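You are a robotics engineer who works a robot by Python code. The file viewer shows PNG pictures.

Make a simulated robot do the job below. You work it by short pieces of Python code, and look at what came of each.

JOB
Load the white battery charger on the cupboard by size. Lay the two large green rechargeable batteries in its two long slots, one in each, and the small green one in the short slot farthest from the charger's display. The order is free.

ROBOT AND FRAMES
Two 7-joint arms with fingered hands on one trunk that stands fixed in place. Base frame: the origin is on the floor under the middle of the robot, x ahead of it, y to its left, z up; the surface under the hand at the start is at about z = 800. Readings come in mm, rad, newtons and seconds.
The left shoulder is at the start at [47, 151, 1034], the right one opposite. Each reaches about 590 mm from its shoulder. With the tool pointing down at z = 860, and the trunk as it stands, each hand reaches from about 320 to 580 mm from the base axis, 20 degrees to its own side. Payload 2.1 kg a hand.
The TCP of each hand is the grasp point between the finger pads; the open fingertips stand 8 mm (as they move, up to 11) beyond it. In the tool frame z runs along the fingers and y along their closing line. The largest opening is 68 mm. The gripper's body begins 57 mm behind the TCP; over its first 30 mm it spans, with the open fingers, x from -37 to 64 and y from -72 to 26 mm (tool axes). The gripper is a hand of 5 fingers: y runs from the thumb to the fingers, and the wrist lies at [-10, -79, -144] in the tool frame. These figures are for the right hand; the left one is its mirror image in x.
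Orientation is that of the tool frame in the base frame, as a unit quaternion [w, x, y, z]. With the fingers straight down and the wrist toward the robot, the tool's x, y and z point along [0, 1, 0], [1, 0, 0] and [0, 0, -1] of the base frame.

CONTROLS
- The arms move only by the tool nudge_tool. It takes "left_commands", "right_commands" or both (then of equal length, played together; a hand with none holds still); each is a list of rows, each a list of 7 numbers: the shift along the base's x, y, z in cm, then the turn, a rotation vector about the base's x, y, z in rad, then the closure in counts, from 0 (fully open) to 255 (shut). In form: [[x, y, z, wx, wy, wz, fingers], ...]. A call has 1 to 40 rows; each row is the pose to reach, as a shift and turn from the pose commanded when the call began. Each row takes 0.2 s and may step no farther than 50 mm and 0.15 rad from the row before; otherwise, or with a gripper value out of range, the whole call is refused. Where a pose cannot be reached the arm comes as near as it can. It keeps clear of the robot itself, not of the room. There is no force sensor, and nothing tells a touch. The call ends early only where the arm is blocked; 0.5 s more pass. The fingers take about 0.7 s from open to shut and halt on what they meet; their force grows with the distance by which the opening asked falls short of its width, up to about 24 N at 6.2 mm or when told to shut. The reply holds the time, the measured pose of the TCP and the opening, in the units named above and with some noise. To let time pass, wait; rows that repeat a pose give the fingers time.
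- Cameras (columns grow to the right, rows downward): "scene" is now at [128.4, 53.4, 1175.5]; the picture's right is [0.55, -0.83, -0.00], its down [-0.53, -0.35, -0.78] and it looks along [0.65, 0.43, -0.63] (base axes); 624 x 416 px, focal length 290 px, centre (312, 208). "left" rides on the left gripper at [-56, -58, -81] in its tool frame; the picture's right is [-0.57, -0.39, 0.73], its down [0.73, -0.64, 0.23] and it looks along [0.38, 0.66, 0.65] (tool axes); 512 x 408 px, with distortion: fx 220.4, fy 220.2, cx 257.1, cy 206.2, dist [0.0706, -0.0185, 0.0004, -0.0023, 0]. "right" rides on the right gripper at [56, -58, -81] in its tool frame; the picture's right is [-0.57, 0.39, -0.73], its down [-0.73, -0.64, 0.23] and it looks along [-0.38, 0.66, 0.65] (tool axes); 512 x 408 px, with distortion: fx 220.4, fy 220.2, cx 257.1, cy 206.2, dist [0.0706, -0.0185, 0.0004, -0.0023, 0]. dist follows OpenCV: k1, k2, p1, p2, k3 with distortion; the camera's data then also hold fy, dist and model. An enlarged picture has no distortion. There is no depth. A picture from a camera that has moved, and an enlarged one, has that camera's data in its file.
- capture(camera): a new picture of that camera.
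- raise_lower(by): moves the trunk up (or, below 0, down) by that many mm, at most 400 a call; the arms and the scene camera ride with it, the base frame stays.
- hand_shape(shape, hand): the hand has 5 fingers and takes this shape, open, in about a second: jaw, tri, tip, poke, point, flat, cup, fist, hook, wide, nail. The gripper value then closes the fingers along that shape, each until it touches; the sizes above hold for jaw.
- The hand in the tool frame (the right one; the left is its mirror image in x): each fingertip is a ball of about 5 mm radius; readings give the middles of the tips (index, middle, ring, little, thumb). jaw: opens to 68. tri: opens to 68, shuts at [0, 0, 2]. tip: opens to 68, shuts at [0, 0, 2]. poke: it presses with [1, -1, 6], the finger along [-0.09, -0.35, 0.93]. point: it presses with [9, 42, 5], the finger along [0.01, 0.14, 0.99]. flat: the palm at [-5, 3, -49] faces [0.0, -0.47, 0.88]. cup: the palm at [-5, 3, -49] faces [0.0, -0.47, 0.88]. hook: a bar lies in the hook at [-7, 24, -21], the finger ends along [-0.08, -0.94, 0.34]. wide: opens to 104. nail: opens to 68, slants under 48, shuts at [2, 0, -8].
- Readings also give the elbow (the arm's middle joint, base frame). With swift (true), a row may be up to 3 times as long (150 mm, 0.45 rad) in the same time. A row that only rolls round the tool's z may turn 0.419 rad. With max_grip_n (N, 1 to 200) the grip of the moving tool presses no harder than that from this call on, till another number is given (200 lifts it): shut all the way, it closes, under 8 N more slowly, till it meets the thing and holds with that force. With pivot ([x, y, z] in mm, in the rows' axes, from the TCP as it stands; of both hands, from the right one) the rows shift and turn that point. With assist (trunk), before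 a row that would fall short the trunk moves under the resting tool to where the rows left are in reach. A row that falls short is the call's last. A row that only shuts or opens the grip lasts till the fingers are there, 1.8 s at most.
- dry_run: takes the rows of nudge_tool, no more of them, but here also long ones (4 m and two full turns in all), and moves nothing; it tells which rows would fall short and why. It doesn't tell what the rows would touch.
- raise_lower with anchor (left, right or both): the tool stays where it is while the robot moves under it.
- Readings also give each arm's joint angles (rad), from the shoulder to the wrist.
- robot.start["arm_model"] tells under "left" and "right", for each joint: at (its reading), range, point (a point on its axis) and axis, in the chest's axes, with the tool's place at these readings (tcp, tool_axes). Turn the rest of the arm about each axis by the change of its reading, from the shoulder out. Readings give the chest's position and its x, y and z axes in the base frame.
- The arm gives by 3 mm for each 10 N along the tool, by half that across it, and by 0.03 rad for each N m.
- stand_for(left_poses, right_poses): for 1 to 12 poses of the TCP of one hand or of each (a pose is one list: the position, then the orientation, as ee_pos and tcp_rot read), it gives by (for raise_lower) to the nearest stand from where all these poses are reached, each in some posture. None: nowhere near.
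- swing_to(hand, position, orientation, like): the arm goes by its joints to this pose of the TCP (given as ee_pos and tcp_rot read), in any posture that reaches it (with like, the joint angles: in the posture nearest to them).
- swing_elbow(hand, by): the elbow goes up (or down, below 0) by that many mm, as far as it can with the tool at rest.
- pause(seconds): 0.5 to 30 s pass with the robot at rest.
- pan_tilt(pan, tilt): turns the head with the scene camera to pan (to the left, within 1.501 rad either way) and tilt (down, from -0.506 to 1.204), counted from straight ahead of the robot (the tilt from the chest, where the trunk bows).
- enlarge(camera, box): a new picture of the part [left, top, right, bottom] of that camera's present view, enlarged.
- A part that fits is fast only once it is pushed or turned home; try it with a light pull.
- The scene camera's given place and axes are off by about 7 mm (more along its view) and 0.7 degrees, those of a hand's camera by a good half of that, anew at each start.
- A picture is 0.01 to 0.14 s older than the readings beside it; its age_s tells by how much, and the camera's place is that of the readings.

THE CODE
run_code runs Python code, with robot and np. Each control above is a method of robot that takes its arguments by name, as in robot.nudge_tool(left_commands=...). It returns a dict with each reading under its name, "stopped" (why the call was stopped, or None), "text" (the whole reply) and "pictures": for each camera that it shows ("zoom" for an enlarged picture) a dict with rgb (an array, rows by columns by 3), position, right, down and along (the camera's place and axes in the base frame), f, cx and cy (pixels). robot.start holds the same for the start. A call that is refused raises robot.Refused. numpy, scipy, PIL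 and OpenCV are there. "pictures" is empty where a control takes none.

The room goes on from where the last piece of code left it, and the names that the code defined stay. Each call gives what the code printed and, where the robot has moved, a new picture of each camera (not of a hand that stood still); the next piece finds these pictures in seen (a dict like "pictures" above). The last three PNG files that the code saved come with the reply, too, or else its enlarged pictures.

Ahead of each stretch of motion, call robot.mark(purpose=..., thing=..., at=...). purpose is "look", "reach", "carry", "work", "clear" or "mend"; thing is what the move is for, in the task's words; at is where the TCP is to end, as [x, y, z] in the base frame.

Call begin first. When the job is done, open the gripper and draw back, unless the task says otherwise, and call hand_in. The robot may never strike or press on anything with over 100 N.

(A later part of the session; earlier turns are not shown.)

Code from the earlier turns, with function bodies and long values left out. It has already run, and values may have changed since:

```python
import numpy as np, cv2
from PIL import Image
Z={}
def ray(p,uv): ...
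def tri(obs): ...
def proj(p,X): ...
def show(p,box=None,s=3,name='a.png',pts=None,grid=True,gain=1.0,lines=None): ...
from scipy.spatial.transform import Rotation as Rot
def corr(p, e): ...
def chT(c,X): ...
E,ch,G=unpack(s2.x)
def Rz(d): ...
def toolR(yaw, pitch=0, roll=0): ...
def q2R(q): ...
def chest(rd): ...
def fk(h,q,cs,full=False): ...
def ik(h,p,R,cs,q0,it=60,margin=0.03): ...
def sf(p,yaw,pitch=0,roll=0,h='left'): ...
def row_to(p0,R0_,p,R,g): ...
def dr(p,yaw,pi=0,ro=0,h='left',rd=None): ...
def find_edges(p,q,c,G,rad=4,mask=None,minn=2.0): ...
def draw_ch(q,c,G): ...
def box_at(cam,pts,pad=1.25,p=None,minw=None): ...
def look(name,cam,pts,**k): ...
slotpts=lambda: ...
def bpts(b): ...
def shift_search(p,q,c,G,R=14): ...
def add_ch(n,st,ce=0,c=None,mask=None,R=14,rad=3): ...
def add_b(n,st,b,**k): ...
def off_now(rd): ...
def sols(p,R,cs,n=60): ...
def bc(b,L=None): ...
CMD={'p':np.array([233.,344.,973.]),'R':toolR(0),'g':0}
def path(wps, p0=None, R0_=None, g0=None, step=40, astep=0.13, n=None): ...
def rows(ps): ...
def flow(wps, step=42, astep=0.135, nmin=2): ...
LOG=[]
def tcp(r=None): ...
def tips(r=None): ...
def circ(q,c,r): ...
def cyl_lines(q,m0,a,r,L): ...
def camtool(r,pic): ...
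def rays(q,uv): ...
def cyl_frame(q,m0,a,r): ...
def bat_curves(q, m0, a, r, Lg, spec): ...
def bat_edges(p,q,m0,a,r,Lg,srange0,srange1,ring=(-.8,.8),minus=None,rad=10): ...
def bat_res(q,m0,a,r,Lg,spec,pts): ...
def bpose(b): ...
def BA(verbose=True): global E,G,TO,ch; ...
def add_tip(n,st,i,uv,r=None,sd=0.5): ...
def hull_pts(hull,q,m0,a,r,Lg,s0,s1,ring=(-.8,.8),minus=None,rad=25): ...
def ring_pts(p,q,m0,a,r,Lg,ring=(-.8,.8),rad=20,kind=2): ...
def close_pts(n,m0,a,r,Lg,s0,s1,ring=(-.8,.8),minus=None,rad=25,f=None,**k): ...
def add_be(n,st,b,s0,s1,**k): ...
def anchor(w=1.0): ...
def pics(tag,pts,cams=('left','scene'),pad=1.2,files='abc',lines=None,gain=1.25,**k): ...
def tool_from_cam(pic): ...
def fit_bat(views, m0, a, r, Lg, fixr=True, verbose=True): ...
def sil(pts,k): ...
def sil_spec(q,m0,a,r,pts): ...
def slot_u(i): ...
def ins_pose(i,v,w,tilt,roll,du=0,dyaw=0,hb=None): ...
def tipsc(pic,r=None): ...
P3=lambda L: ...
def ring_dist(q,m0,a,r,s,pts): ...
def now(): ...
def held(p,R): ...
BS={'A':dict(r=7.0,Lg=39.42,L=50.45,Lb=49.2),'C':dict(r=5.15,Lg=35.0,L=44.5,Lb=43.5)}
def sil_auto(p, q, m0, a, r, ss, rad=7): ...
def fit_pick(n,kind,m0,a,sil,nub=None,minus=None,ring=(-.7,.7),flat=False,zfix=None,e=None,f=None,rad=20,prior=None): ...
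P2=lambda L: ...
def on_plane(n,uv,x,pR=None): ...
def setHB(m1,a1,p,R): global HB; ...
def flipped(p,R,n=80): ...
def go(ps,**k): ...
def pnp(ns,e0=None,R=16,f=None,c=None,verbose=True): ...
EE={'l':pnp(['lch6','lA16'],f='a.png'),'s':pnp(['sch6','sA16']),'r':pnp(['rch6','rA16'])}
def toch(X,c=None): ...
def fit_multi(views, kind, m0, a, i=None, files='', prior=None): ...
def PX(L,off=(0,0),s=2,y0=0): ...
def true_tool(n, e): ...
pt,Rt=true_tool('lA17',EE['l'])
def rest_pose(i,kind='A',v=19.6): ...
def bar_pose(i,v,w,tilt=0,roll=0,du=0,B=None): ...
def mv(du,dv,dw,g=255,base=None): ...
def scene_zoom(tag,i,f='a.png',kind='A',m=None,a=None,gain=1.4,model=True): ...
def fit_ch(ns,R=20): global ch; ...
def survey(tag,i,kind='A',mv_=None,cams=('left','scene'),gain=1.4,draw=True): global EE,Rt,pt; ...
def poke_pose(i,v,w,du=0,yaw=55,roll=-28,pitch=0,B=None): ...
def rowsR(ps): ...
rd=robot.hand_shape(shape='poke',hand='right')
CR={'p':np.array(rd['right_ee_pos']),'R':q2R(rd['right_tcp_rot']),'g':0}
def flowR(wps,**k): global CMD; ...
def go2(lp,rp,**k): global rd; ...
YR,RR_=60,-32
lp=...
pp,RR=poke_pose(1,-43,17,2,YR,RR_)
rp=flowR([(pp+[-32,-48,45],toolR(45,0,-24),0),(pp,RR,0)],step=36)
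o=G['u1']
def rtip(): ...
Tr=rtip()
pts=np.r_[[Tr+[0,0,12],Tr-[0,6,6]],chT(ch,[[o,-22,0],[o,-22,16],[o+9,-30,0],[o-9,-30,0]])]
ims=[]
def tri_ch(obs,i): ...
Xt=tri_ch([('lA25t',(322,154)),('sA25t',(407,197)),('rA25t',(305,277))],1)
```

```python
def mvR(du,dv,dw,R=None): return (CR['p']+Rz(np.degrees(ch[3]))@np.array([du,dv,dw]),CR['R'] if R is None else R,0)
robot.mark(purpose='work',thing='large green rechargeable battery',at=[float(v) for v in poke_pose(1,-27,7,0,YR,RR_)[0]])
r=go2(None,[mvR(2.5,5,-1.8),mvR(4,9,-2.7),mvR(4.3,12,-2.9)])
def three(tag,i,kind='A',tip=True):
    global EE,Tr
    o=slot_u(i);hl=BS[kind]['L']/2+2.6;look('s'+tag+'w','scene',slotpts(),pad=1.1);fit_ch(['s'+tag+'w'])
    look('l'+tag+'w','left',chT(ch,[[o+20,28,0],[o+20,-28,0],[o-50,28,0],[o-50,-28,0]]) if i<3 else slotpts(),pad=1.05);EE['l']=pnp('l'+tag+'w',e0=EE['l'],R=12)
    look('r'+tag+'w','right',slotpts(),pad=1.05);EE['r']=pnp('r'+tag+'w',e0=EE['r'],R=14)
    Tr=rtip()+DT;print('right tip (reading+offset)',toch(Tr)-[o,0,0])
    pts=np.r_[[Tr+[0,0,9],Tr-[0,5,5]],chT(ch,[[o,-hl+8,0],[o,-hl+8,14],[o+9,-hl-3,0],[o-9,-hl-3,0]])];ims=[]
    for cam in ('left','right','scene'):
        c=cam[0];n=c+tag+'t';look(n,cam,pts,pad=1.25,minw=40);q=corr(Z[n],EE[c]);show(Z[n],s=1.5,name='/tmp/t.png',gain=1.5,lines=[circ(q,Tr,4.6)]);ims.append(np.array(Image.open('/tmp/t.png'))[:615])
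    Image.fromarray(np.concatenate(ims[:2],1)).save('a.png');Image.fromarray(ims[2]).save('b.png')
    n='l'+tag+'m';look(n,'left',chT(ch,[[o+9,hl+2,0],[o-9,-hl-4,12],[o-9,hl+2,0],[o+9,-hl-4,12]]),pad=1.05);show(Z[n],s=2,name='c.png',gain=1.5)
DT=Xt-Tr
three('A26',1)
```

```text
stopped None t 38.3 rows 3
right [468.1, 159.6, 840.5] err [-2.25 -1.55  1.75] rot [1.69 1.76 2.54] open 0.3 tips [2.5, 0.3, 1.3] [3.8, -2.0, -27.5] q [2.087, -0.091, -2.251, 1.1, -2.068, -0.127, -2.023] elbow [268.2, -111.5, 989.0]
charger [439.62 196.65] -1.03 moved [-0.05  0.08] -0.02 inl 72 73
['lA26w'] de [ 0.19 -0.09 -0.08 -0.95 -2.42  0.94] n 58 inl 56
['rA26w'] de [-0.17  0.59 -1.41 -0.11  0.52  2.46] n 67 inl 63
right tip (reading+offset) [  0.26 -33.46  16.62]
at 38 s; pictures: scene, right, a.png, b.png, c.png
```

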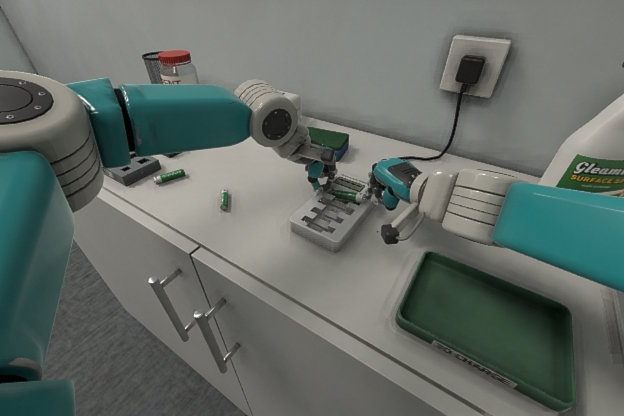

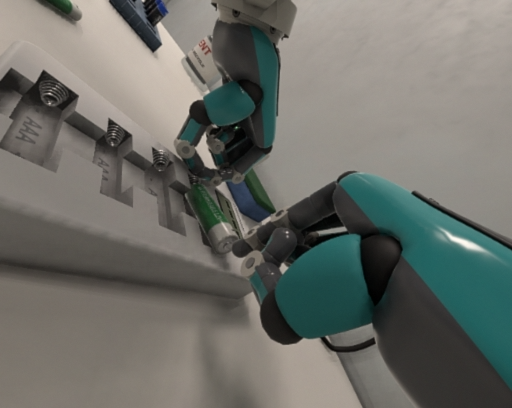

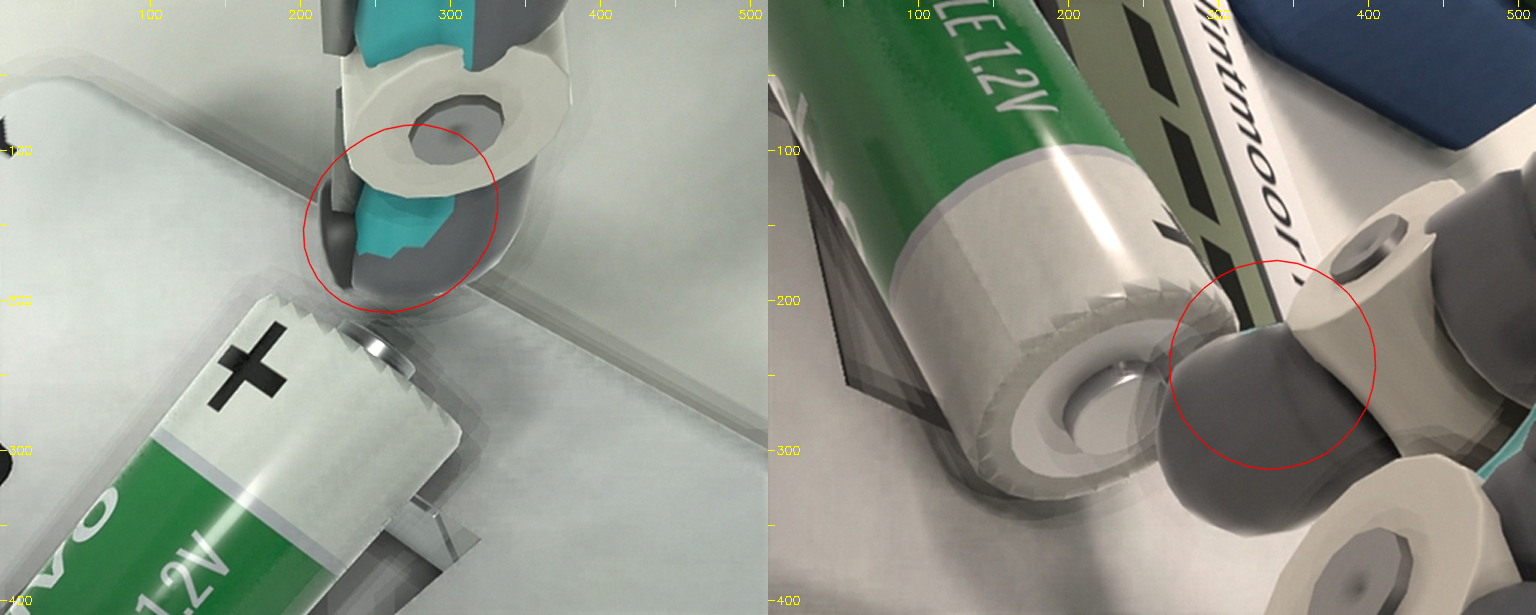

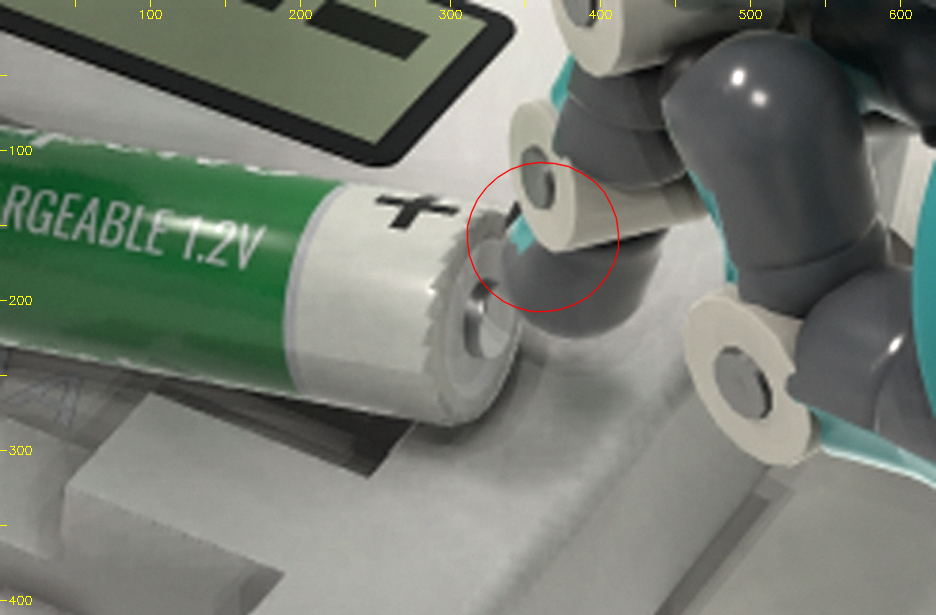

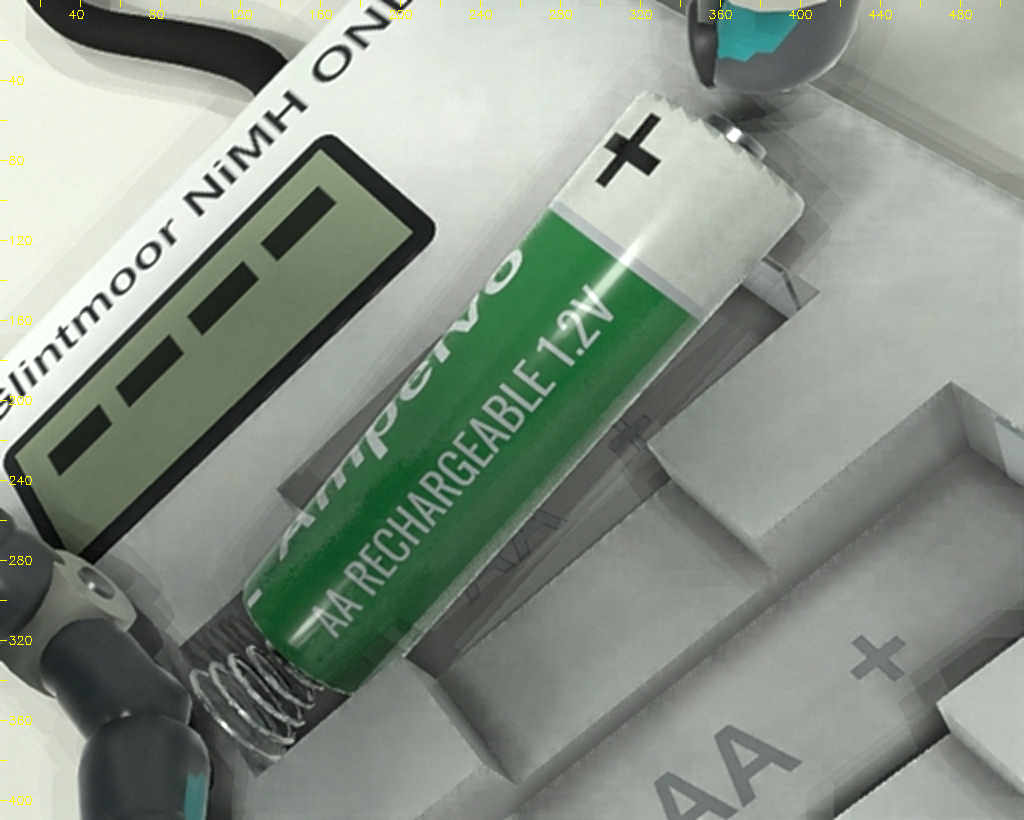

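```python
Xt=tri_ch([('lA26t',(287,137)),('sA26t',(386,176)),('rA26t',(332,286))],1)
CRT=Xt-CR['p']   # true tip relative to the commanded TCP
def tipR(i,u,v,w): return (chT(ch,[slot_u(i)+u,v,w])[0]-CRT,CR['R'],0)
def three(tag,i,kind='A'):
    global EE,Tr
    o=slot_u(i);hl=BS[kind]['L']/2+2.6;look('s'+tag+'w','scene',slotpts(),pad=1.1);fit_ch(['s'+tag+'w'])
    look('l'+tag+'w','left',chT(ch,[[o+20,28,0],[o+20,-28,0],[o-50,28,0],[o-50,-28,0]]) if i<3 else slotpts(),pad=1.05);EE['l']=pnp('l'+tag+'w',e0=EE['l'],R=12)
    look('r'+tag+'w','right',slotpts(),pad=1.05);EE['r']=pnp('r'+tag+'w',e0=EE['r'],R=14)
    Tr=CR['p']+CRT;print('right tip (commanded)',toch(Tr)-[o,0,0])
    pts=np.r_[[Tr+[0,0,9],Tr-[0,5,5]],chT(ch,[[o,-hl+8,0],[o,-hl+8,14],[o+9,-hl-3,0],[o-9,-hl-3,0]])];ims=[]
    for cam in ('left','right','scene'):
        c=cam[0];n=c+tag+'t';look(n,cam,pts,pad=1.25,minw=40);q=corr(Z[n],EE[c]);show(Z[n],s=1.5,name='/tmp/t.png',gain=1.5,lines=[circ(q,Tr,4.6)]);ims.append(np.array(Image.open('/tmp/t.png'))[:615])
    Image.fromarray(np.concatenate(ims[:2],1)).save('a.png');Image.fromarray(ims[2]).save('b.png')
    n='l'+tag+'m';look(n,'left',chT(ch,[[o+9,hl+2,0],[o-9,-hl-4,12],[o-9,hl+2,0],[o+9,-hl-4,12]]),pad=1.05);show(Z[n],s=2,name='c.png',gain=1.5)
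r=go2(None,[tipR(1,1.0,-33,14.2),tipR(1,0.8,-30,13.6),tipR(1,0.5,-27.5,13.0)])
three('A27',1)
```

```text
[  1.03 -35.68  14.95] [0.1  0.1  0.02]
stopped None t 39.4 rows 3
right [467.2, 166.9, 839.9] err [-2.78 -2.43  3.1 ] rot [ 1.19 -0.1   2.01] open 0.3 tips [2.6, -4.8, -0.9] [3.8, -2.0, -27.5] q [2.087, -0.115, -2.236, 1.072, -2.197, -0.112, -1.89] elbow [271.0, -104.8, 985.1]
charger [439.77 197.45] -1.26 moved [0.14 0.79] -0.23 inl 73 76
['lA27w'] de [ 0.92 -0.13  0.27  1.93 -0.38  2.22] n 54 inl 51
['rA27w'] de [ 0.48  0.62  1.75 -0.98 -0.11 -0.33] n 68 inl 67
right tip (commanded) [  0.48 -28.19  13.  ]
at 39 s; pictures: scene, right, a.png, b.png, c.png
```

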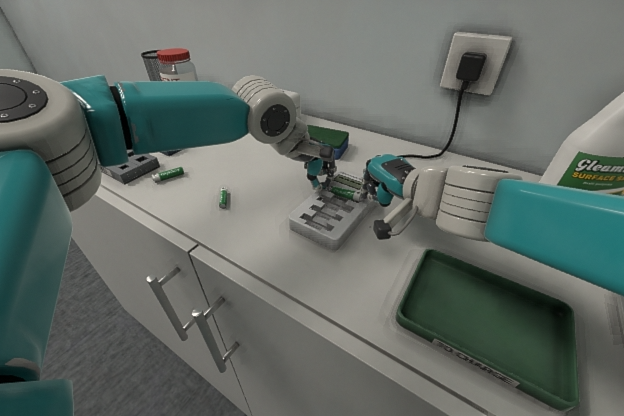

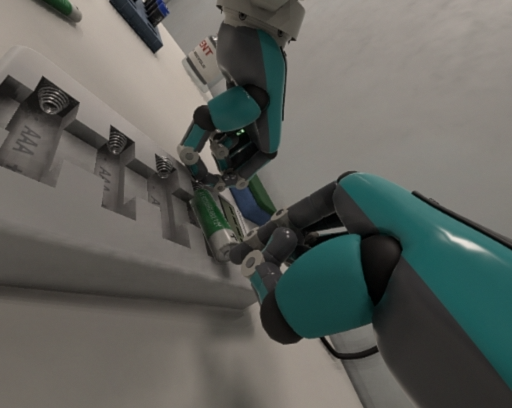

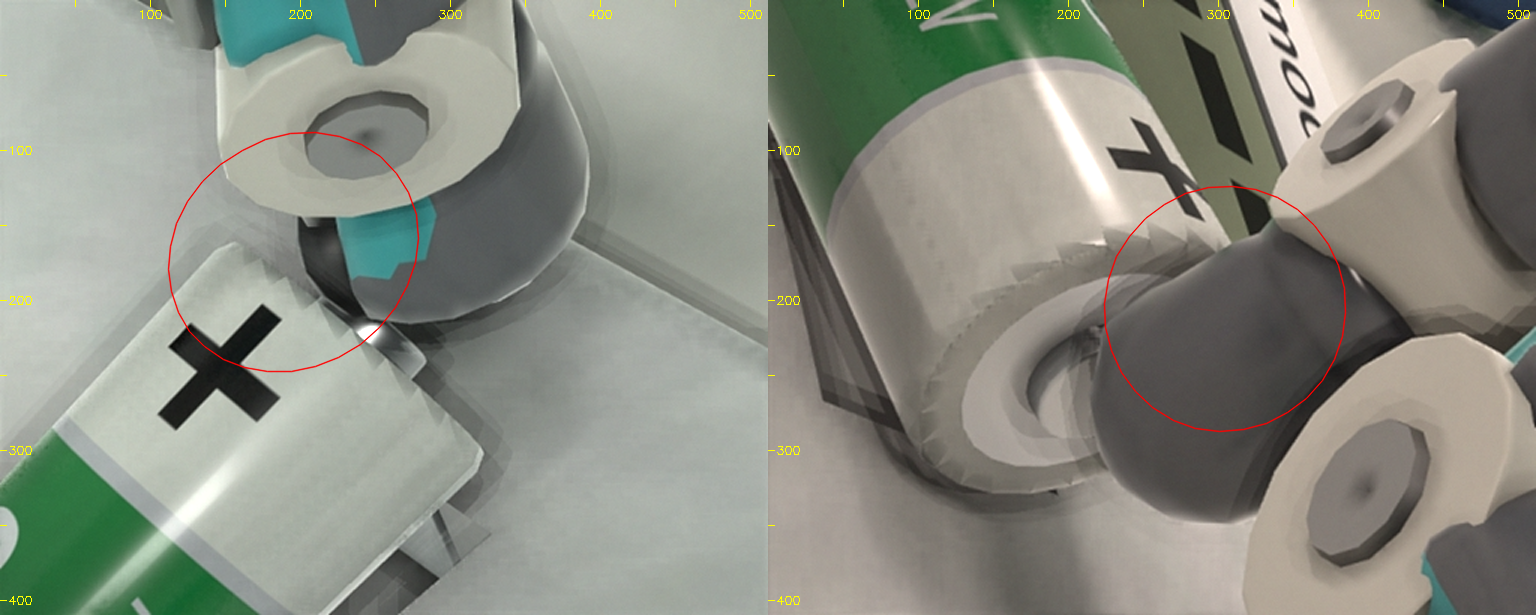

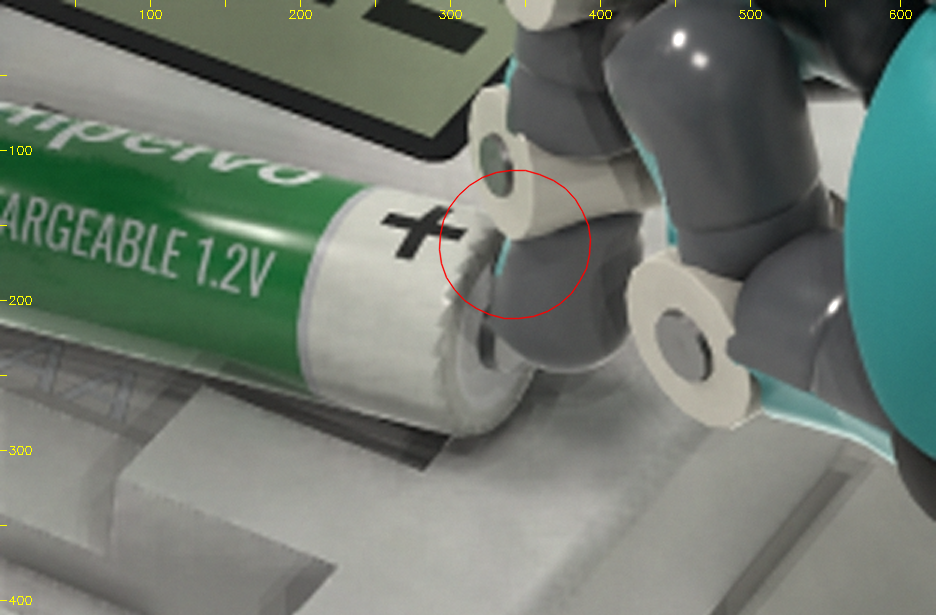

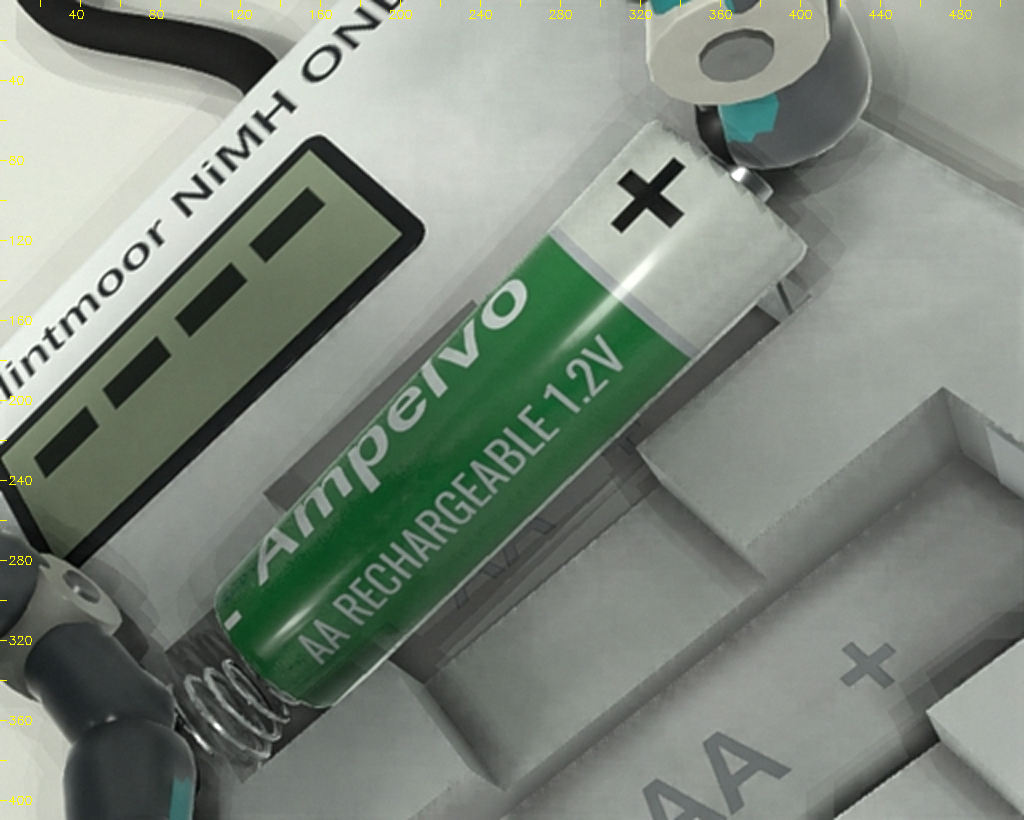

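```python
print(rd['left_fingertips'],rd['left_ee_pos'])
pt,Rt=true_tool('lA27w',EE['l']);print(pt,(toch(np.array([pt+Rt@np.array(rd['left_fingertips'][j]) for j in (0,4)]))-[o,0,0]).ravel())
m,a=rest_pose(1,v=19)
V=[dict(n='lA27m',e=EE['l'],sil=PX([(640,130),(551,231),(400,400),(222,585),(805,263),(692,360),(560,495),(400,648)]),nub=PX([(754,178)])[0],ring=(-.7,.7),minus=PX([(216,612),(235,652),(275,690),(310,705)])),
dict(n='sA27t',e=EE['s'],sil=PX([(150,125),(365,183),(100,343),(310,395),(440,432)],s=1.5),ring=(-.7,.7)),
dict(n='rA27t',e=EE['r'],sil=PX([(1085-768,0),(1135-768,80),(1225-768,240),(800-768,195),(830-768,250),(915-768,430)],s=1.5),ring=(-.7,.7))]
m1,a1=fit_multi(V,'A',m,a,1,files='a')
Xt=tri_ch([('lA27t',(300,135)),('sA27t',(375,200)),('rA27t',(297,268))],1)
scene_zoom('A27',1,'b.png',m=m1,a=a1,model=False)
```

```text
[[-2.5, 1.1, -8.0], [6.8, -0.1, -39.4], [17.4, -2.2, -42.9], [23.5, -3.6, -47.3], [-0.7, -4.6, -7.3]] [468.9, 229.5, 820.2]
[468.38 229.99 820.15] [ 2.55 32.34  4.6  -3.17 33.92  3.55]
res max 6.6 rms 1.41 sd [0.1  0.06 0.09] [0.32 0.31]
slot 1 minus [ 1.34 19.55 -1.97] plus [ -1.38 -29.11   7.78] tilt 11.3 yaw -3.2
[ -2.66 -33.06  12.71] [0.1  0.04 0.11]
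at 39 s; pictures: a.png, b.png
```

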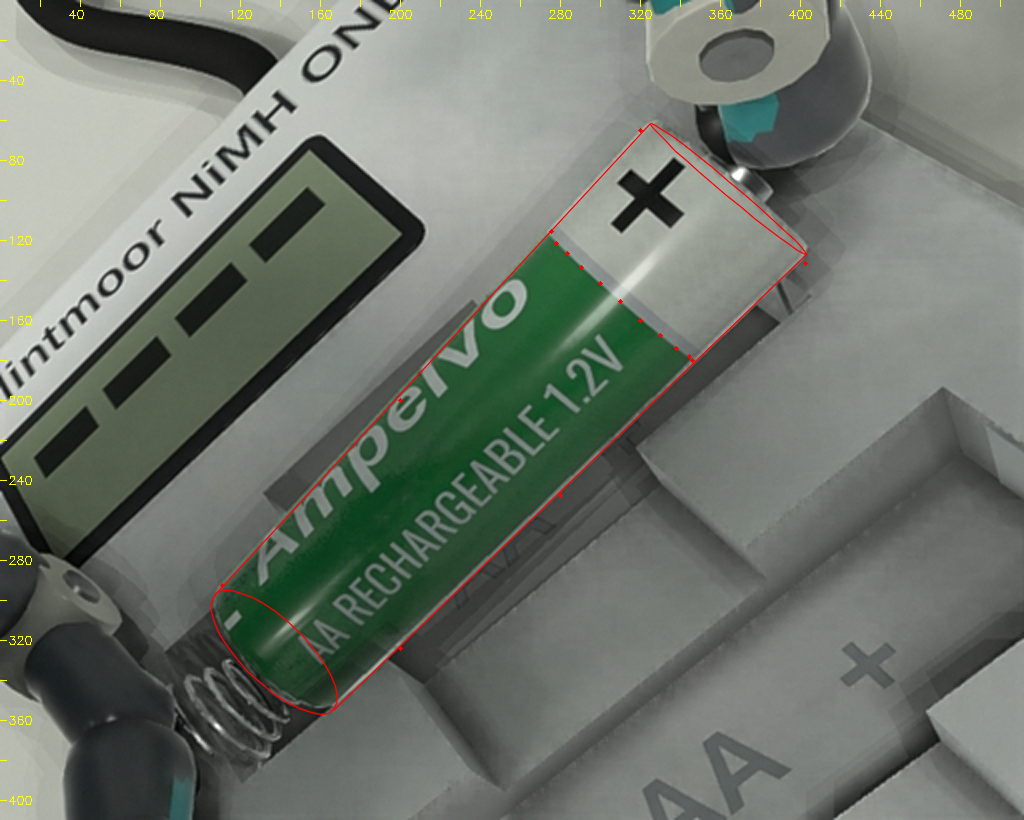

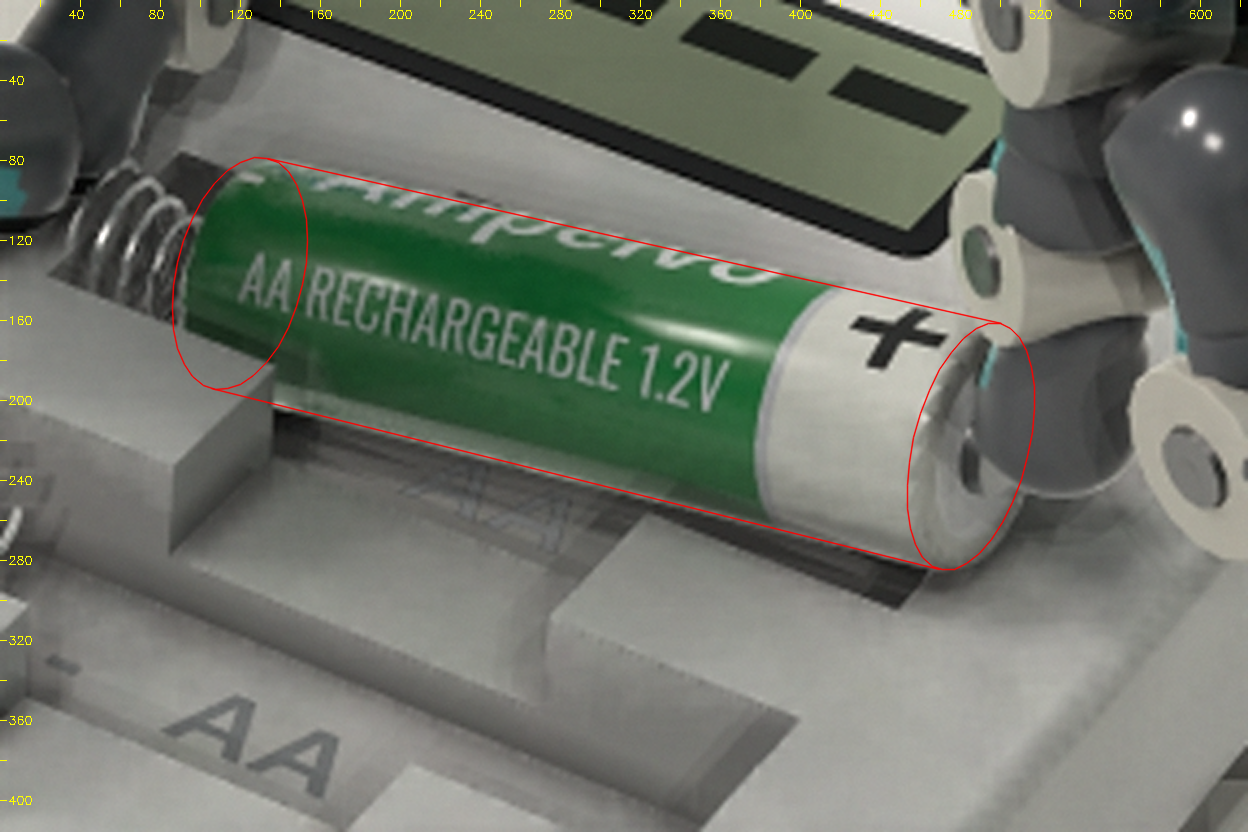

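```python
r=go2(None,[mvR(1.5,2,0),mvR(2.8,4.5,-0.2)])
three('A28',1);print(rd['left_fingertips'][0],rd['left_fingertips'][4])
```

```text
stopped None t 40.3 rows 2
right [471.1, 168.5, 838.0] err [-1.77 -5.27  1.4 ] rot [-0.52  0.93  0.01] open 0.3 tips [3.3, -6.5, -0.2] [3.8, -2.0, -27.5] q [2.094, -0.155, -2.288, 1.018, -2.189, -0.152, -1.845] elbow [269.6, -95.9, 984.6]
charger [439.52 198.66] -1.41 moved [-0.25  1.22] -0.15 inl 73 74
['lA28w'] de [-0.69  1.32  0.72 -1.91  1.72 -0.04] n 58 inl 53
['rA28w'] de [-0.9   0.23 -0.49  0.62 -0.82 -0.17] n 55 inl 55
right tip (commanded) [  3.62 -24.82  12.8 ]
[-2.5, 1.1, -8.0] [-0.7, -4.6, -7.3]
at 40 s; pictures: scene, right, a.png, b.png, c.png
```

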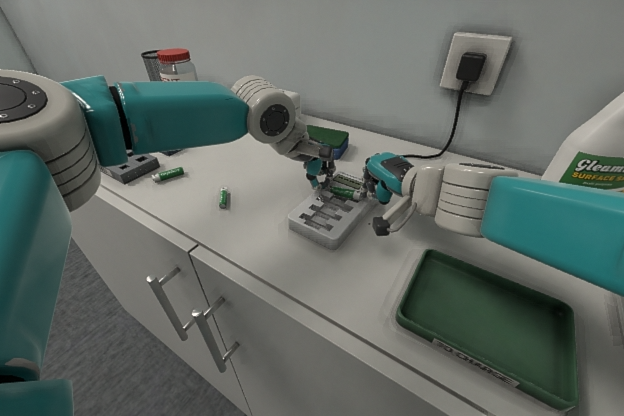

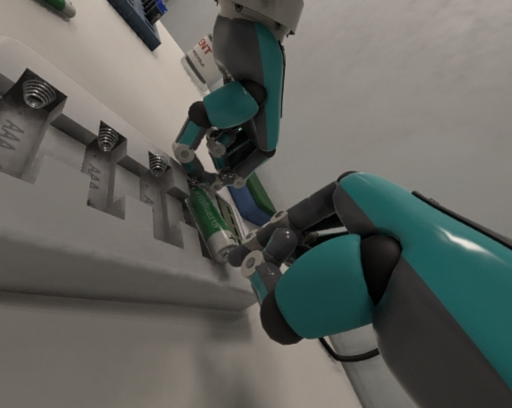

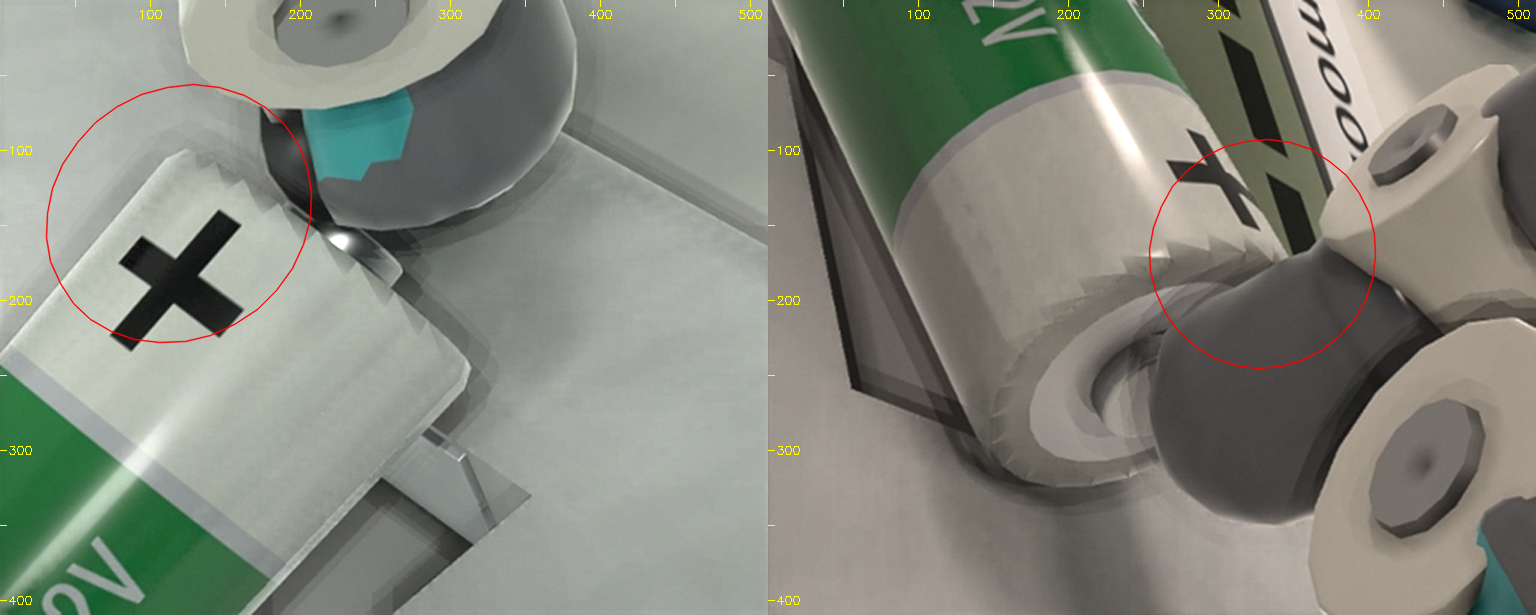

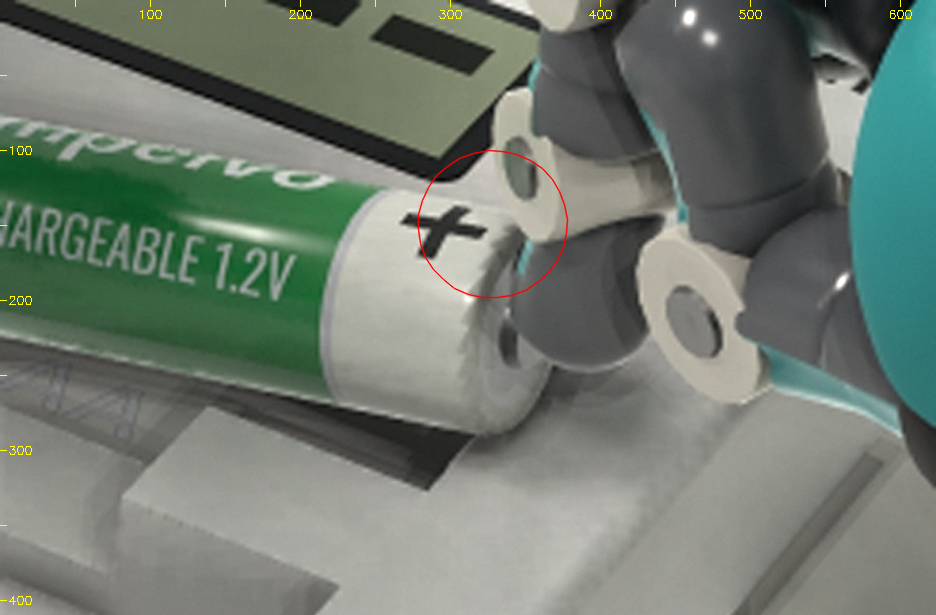

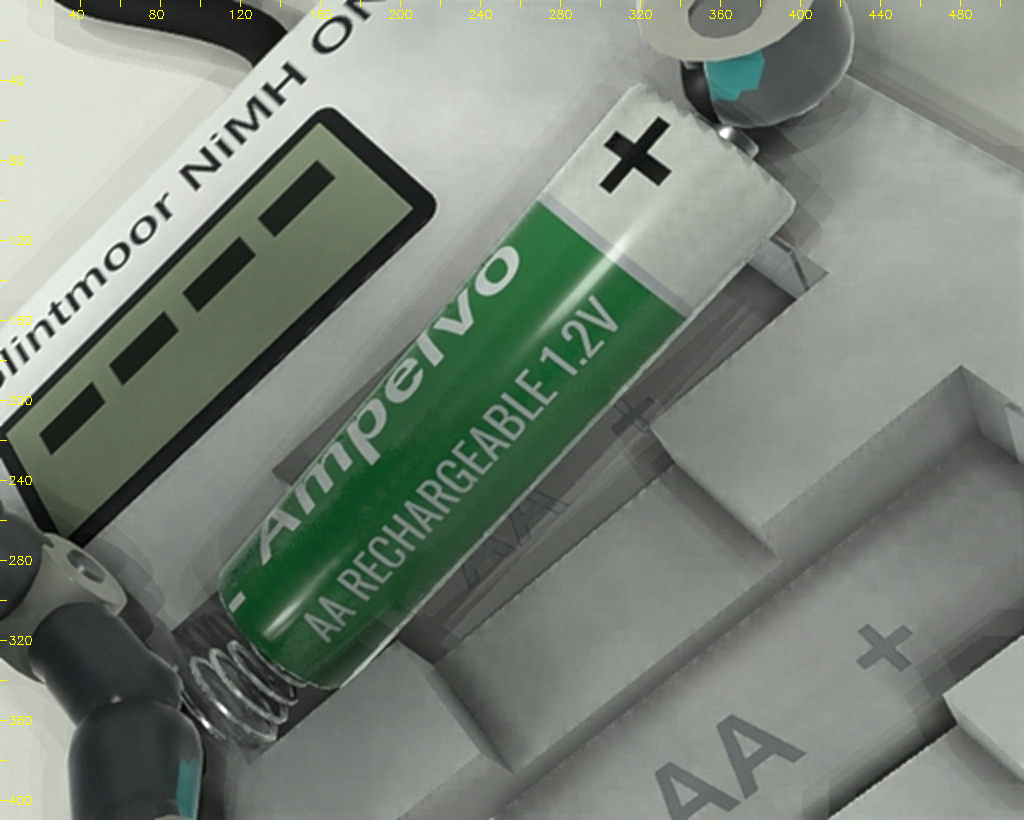

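```python
pt,Rt=true_tool('lA28w',EE['l']);print(pt,CMD['p'],rd['left_ee_pos'],(toch(np.array([pt+Rt@np.array(rd['left_fingertips'][j]) for j in (0,4)]))-[o,0,0]).ravel())
V=[dict(n='lA28m',e=EE['l'],sil=PX([(628,92),(540,198),(400,368),(226,575),(793,216),(686,317),(560,462),(400,642)]),nub=PX([(742,137)])[0],ring=(-.7,.7),minus=PX([(219,598),(237,638),(278,673),(315,688)])),
dict(n='sA28t',e=EE['s'],sil=PX([(150,140),(380,186),(100,352),(335,402),(470,433)],s=1.5),ring=(-.7,.7)),
dict(n='rA28t',e=EE['r'],sil=PX([(1135-768,0),(1185-768,85),(1275-768,245),(800-768,65),(895-768,260),(985-768,445)],s=1.5),ring=(-.7,.7))]
m1,a1=fit_multi(V,'A',m1,a1,1)
look('lA28s','left',chT(ch,[[o+9,29,0],[o-9,12,5],[o-9,29,0],[o+9,12,5]]),pad=1.1,minw=40);show(Z['lA28s'],s=2,name='a.png',gain=1.7)
scene_zoom('A28',1,'b.png',m=m1,a=a1,model=False)
look('rA28s','right',chT(ch,[[o+9,29,0],[o-9,5,5],[o-9,29,0],[o+9,5,8]]),pad=1.3,minw=40);show(Z['rA28s'],s=2,name='c.png',gain=1.7)
```

```text
[468.16 231.12 820.2 ] [468.09 229.7  818.22] [469.0, 232.1, 820.7] [ 2.5  32.32  4.64 -3.22 33.88  3.6 ]
res max 8.9 rms 1.54 sd [0.12 0.07 0.11] [0.41 0.38]
slot 1 minus [ 0.56 20.06 -1.61] plus [  1.49 -28.78   7.55] tilt 10.6 yaw 1.1
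at 40 s; pictures: a.png, b.png, c.png
```

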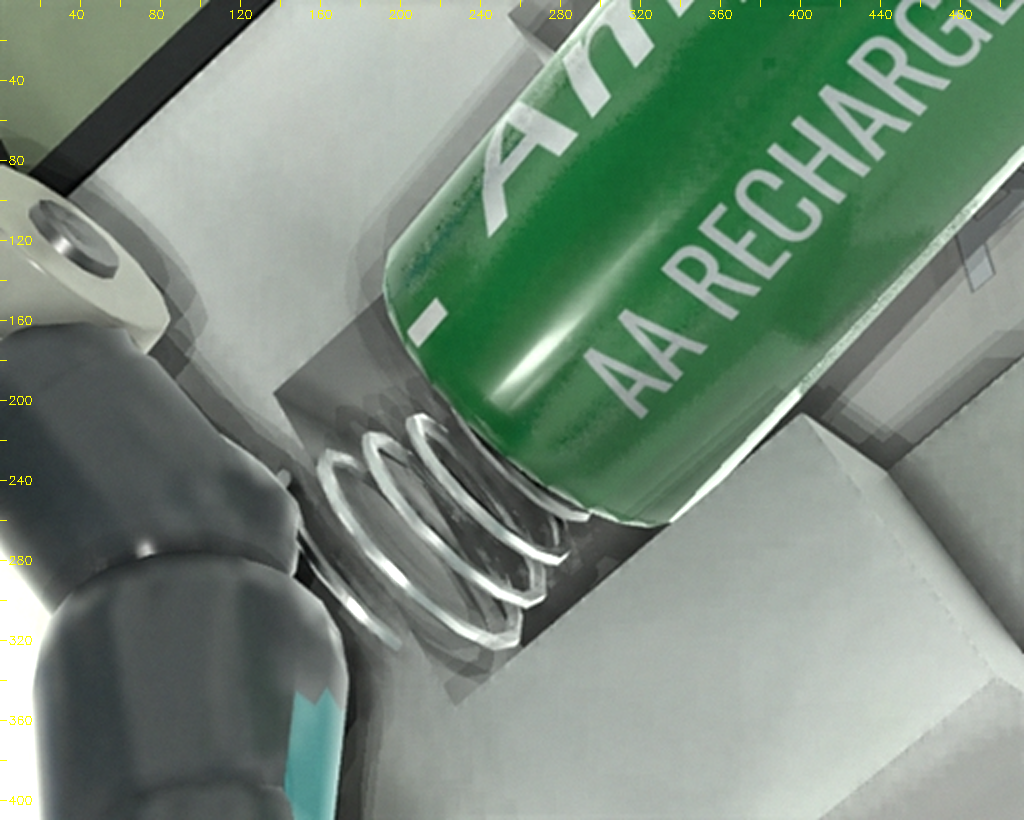

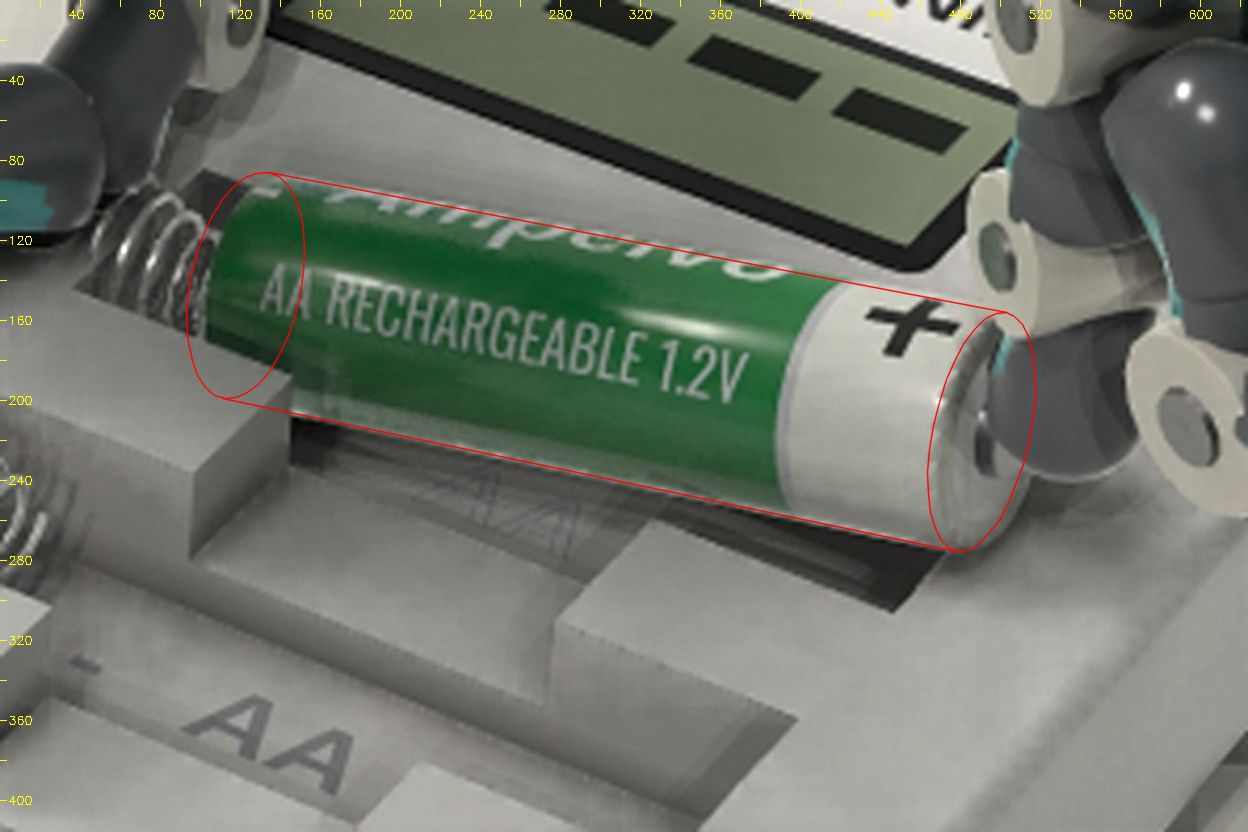

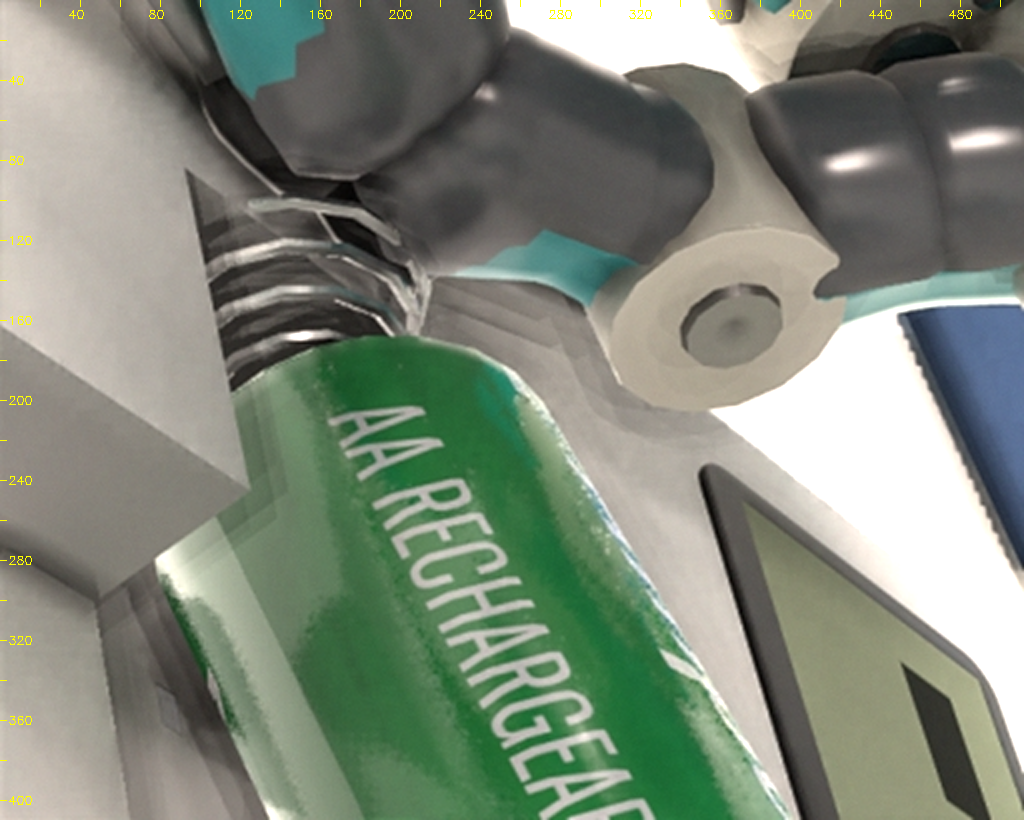

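```python
r=go2(None,[mvR(-0.5,0.7,1.6),mvR(-0.8,2.0,2.8)])
three('A29',1);print(rd['left_fingertips'][0],rd['left_fingertips'][4])
pt,Rt=true_tool('lA29w',EE['l']);print(pt)
def nubv(tag,uv,i=1,u=0):
    n='l'+tag+'m';o_,d=ray(corr(Z[n],EE['l']),PX([uv])[0]);o_=toch(o_)-[slot_u(i),0,0];d=Rot.from_rotvec([0,0,-ch[3]]).apply(d);return o_+d*(u-o_[0])/d[0]
```

```text
stopped None t 41.2 rows 2
right [470.1, 170.3, 841.9] err [-2.02 -5.49  2.5 ] rot [-2.87 -0.42 -0.67] open 0.3 tips [2.4, -5.9, -0.3] [3.5, -2.5, -27.3] q [2.068, -0.147, -2.248, 1.002, -2.384, -0.136, -1.693] elbow [267.6, -99.8, 986.0]
charger [439.33 199.87] -1.2 moved [-0.19  1.21] 0.21 inl 70 74
['lA29w'] de [ 1.32  0.55 -0.57  0.12 -0.77  0.23] n 58 inl 52
['rA29w'] de [ 0.97 -1.12 -0.16  0.41  0.47  0.93] n 57 inl 55
right tip (commanded) [  2.95 -24.14  15.6 ]
[-2.5, 1.1, -8.0] [-0.7, -4.6, -7.3]
[467.75 232.12 820.09]
at 41 s; pictures: scene, right, a.png, b.png, c.png
```

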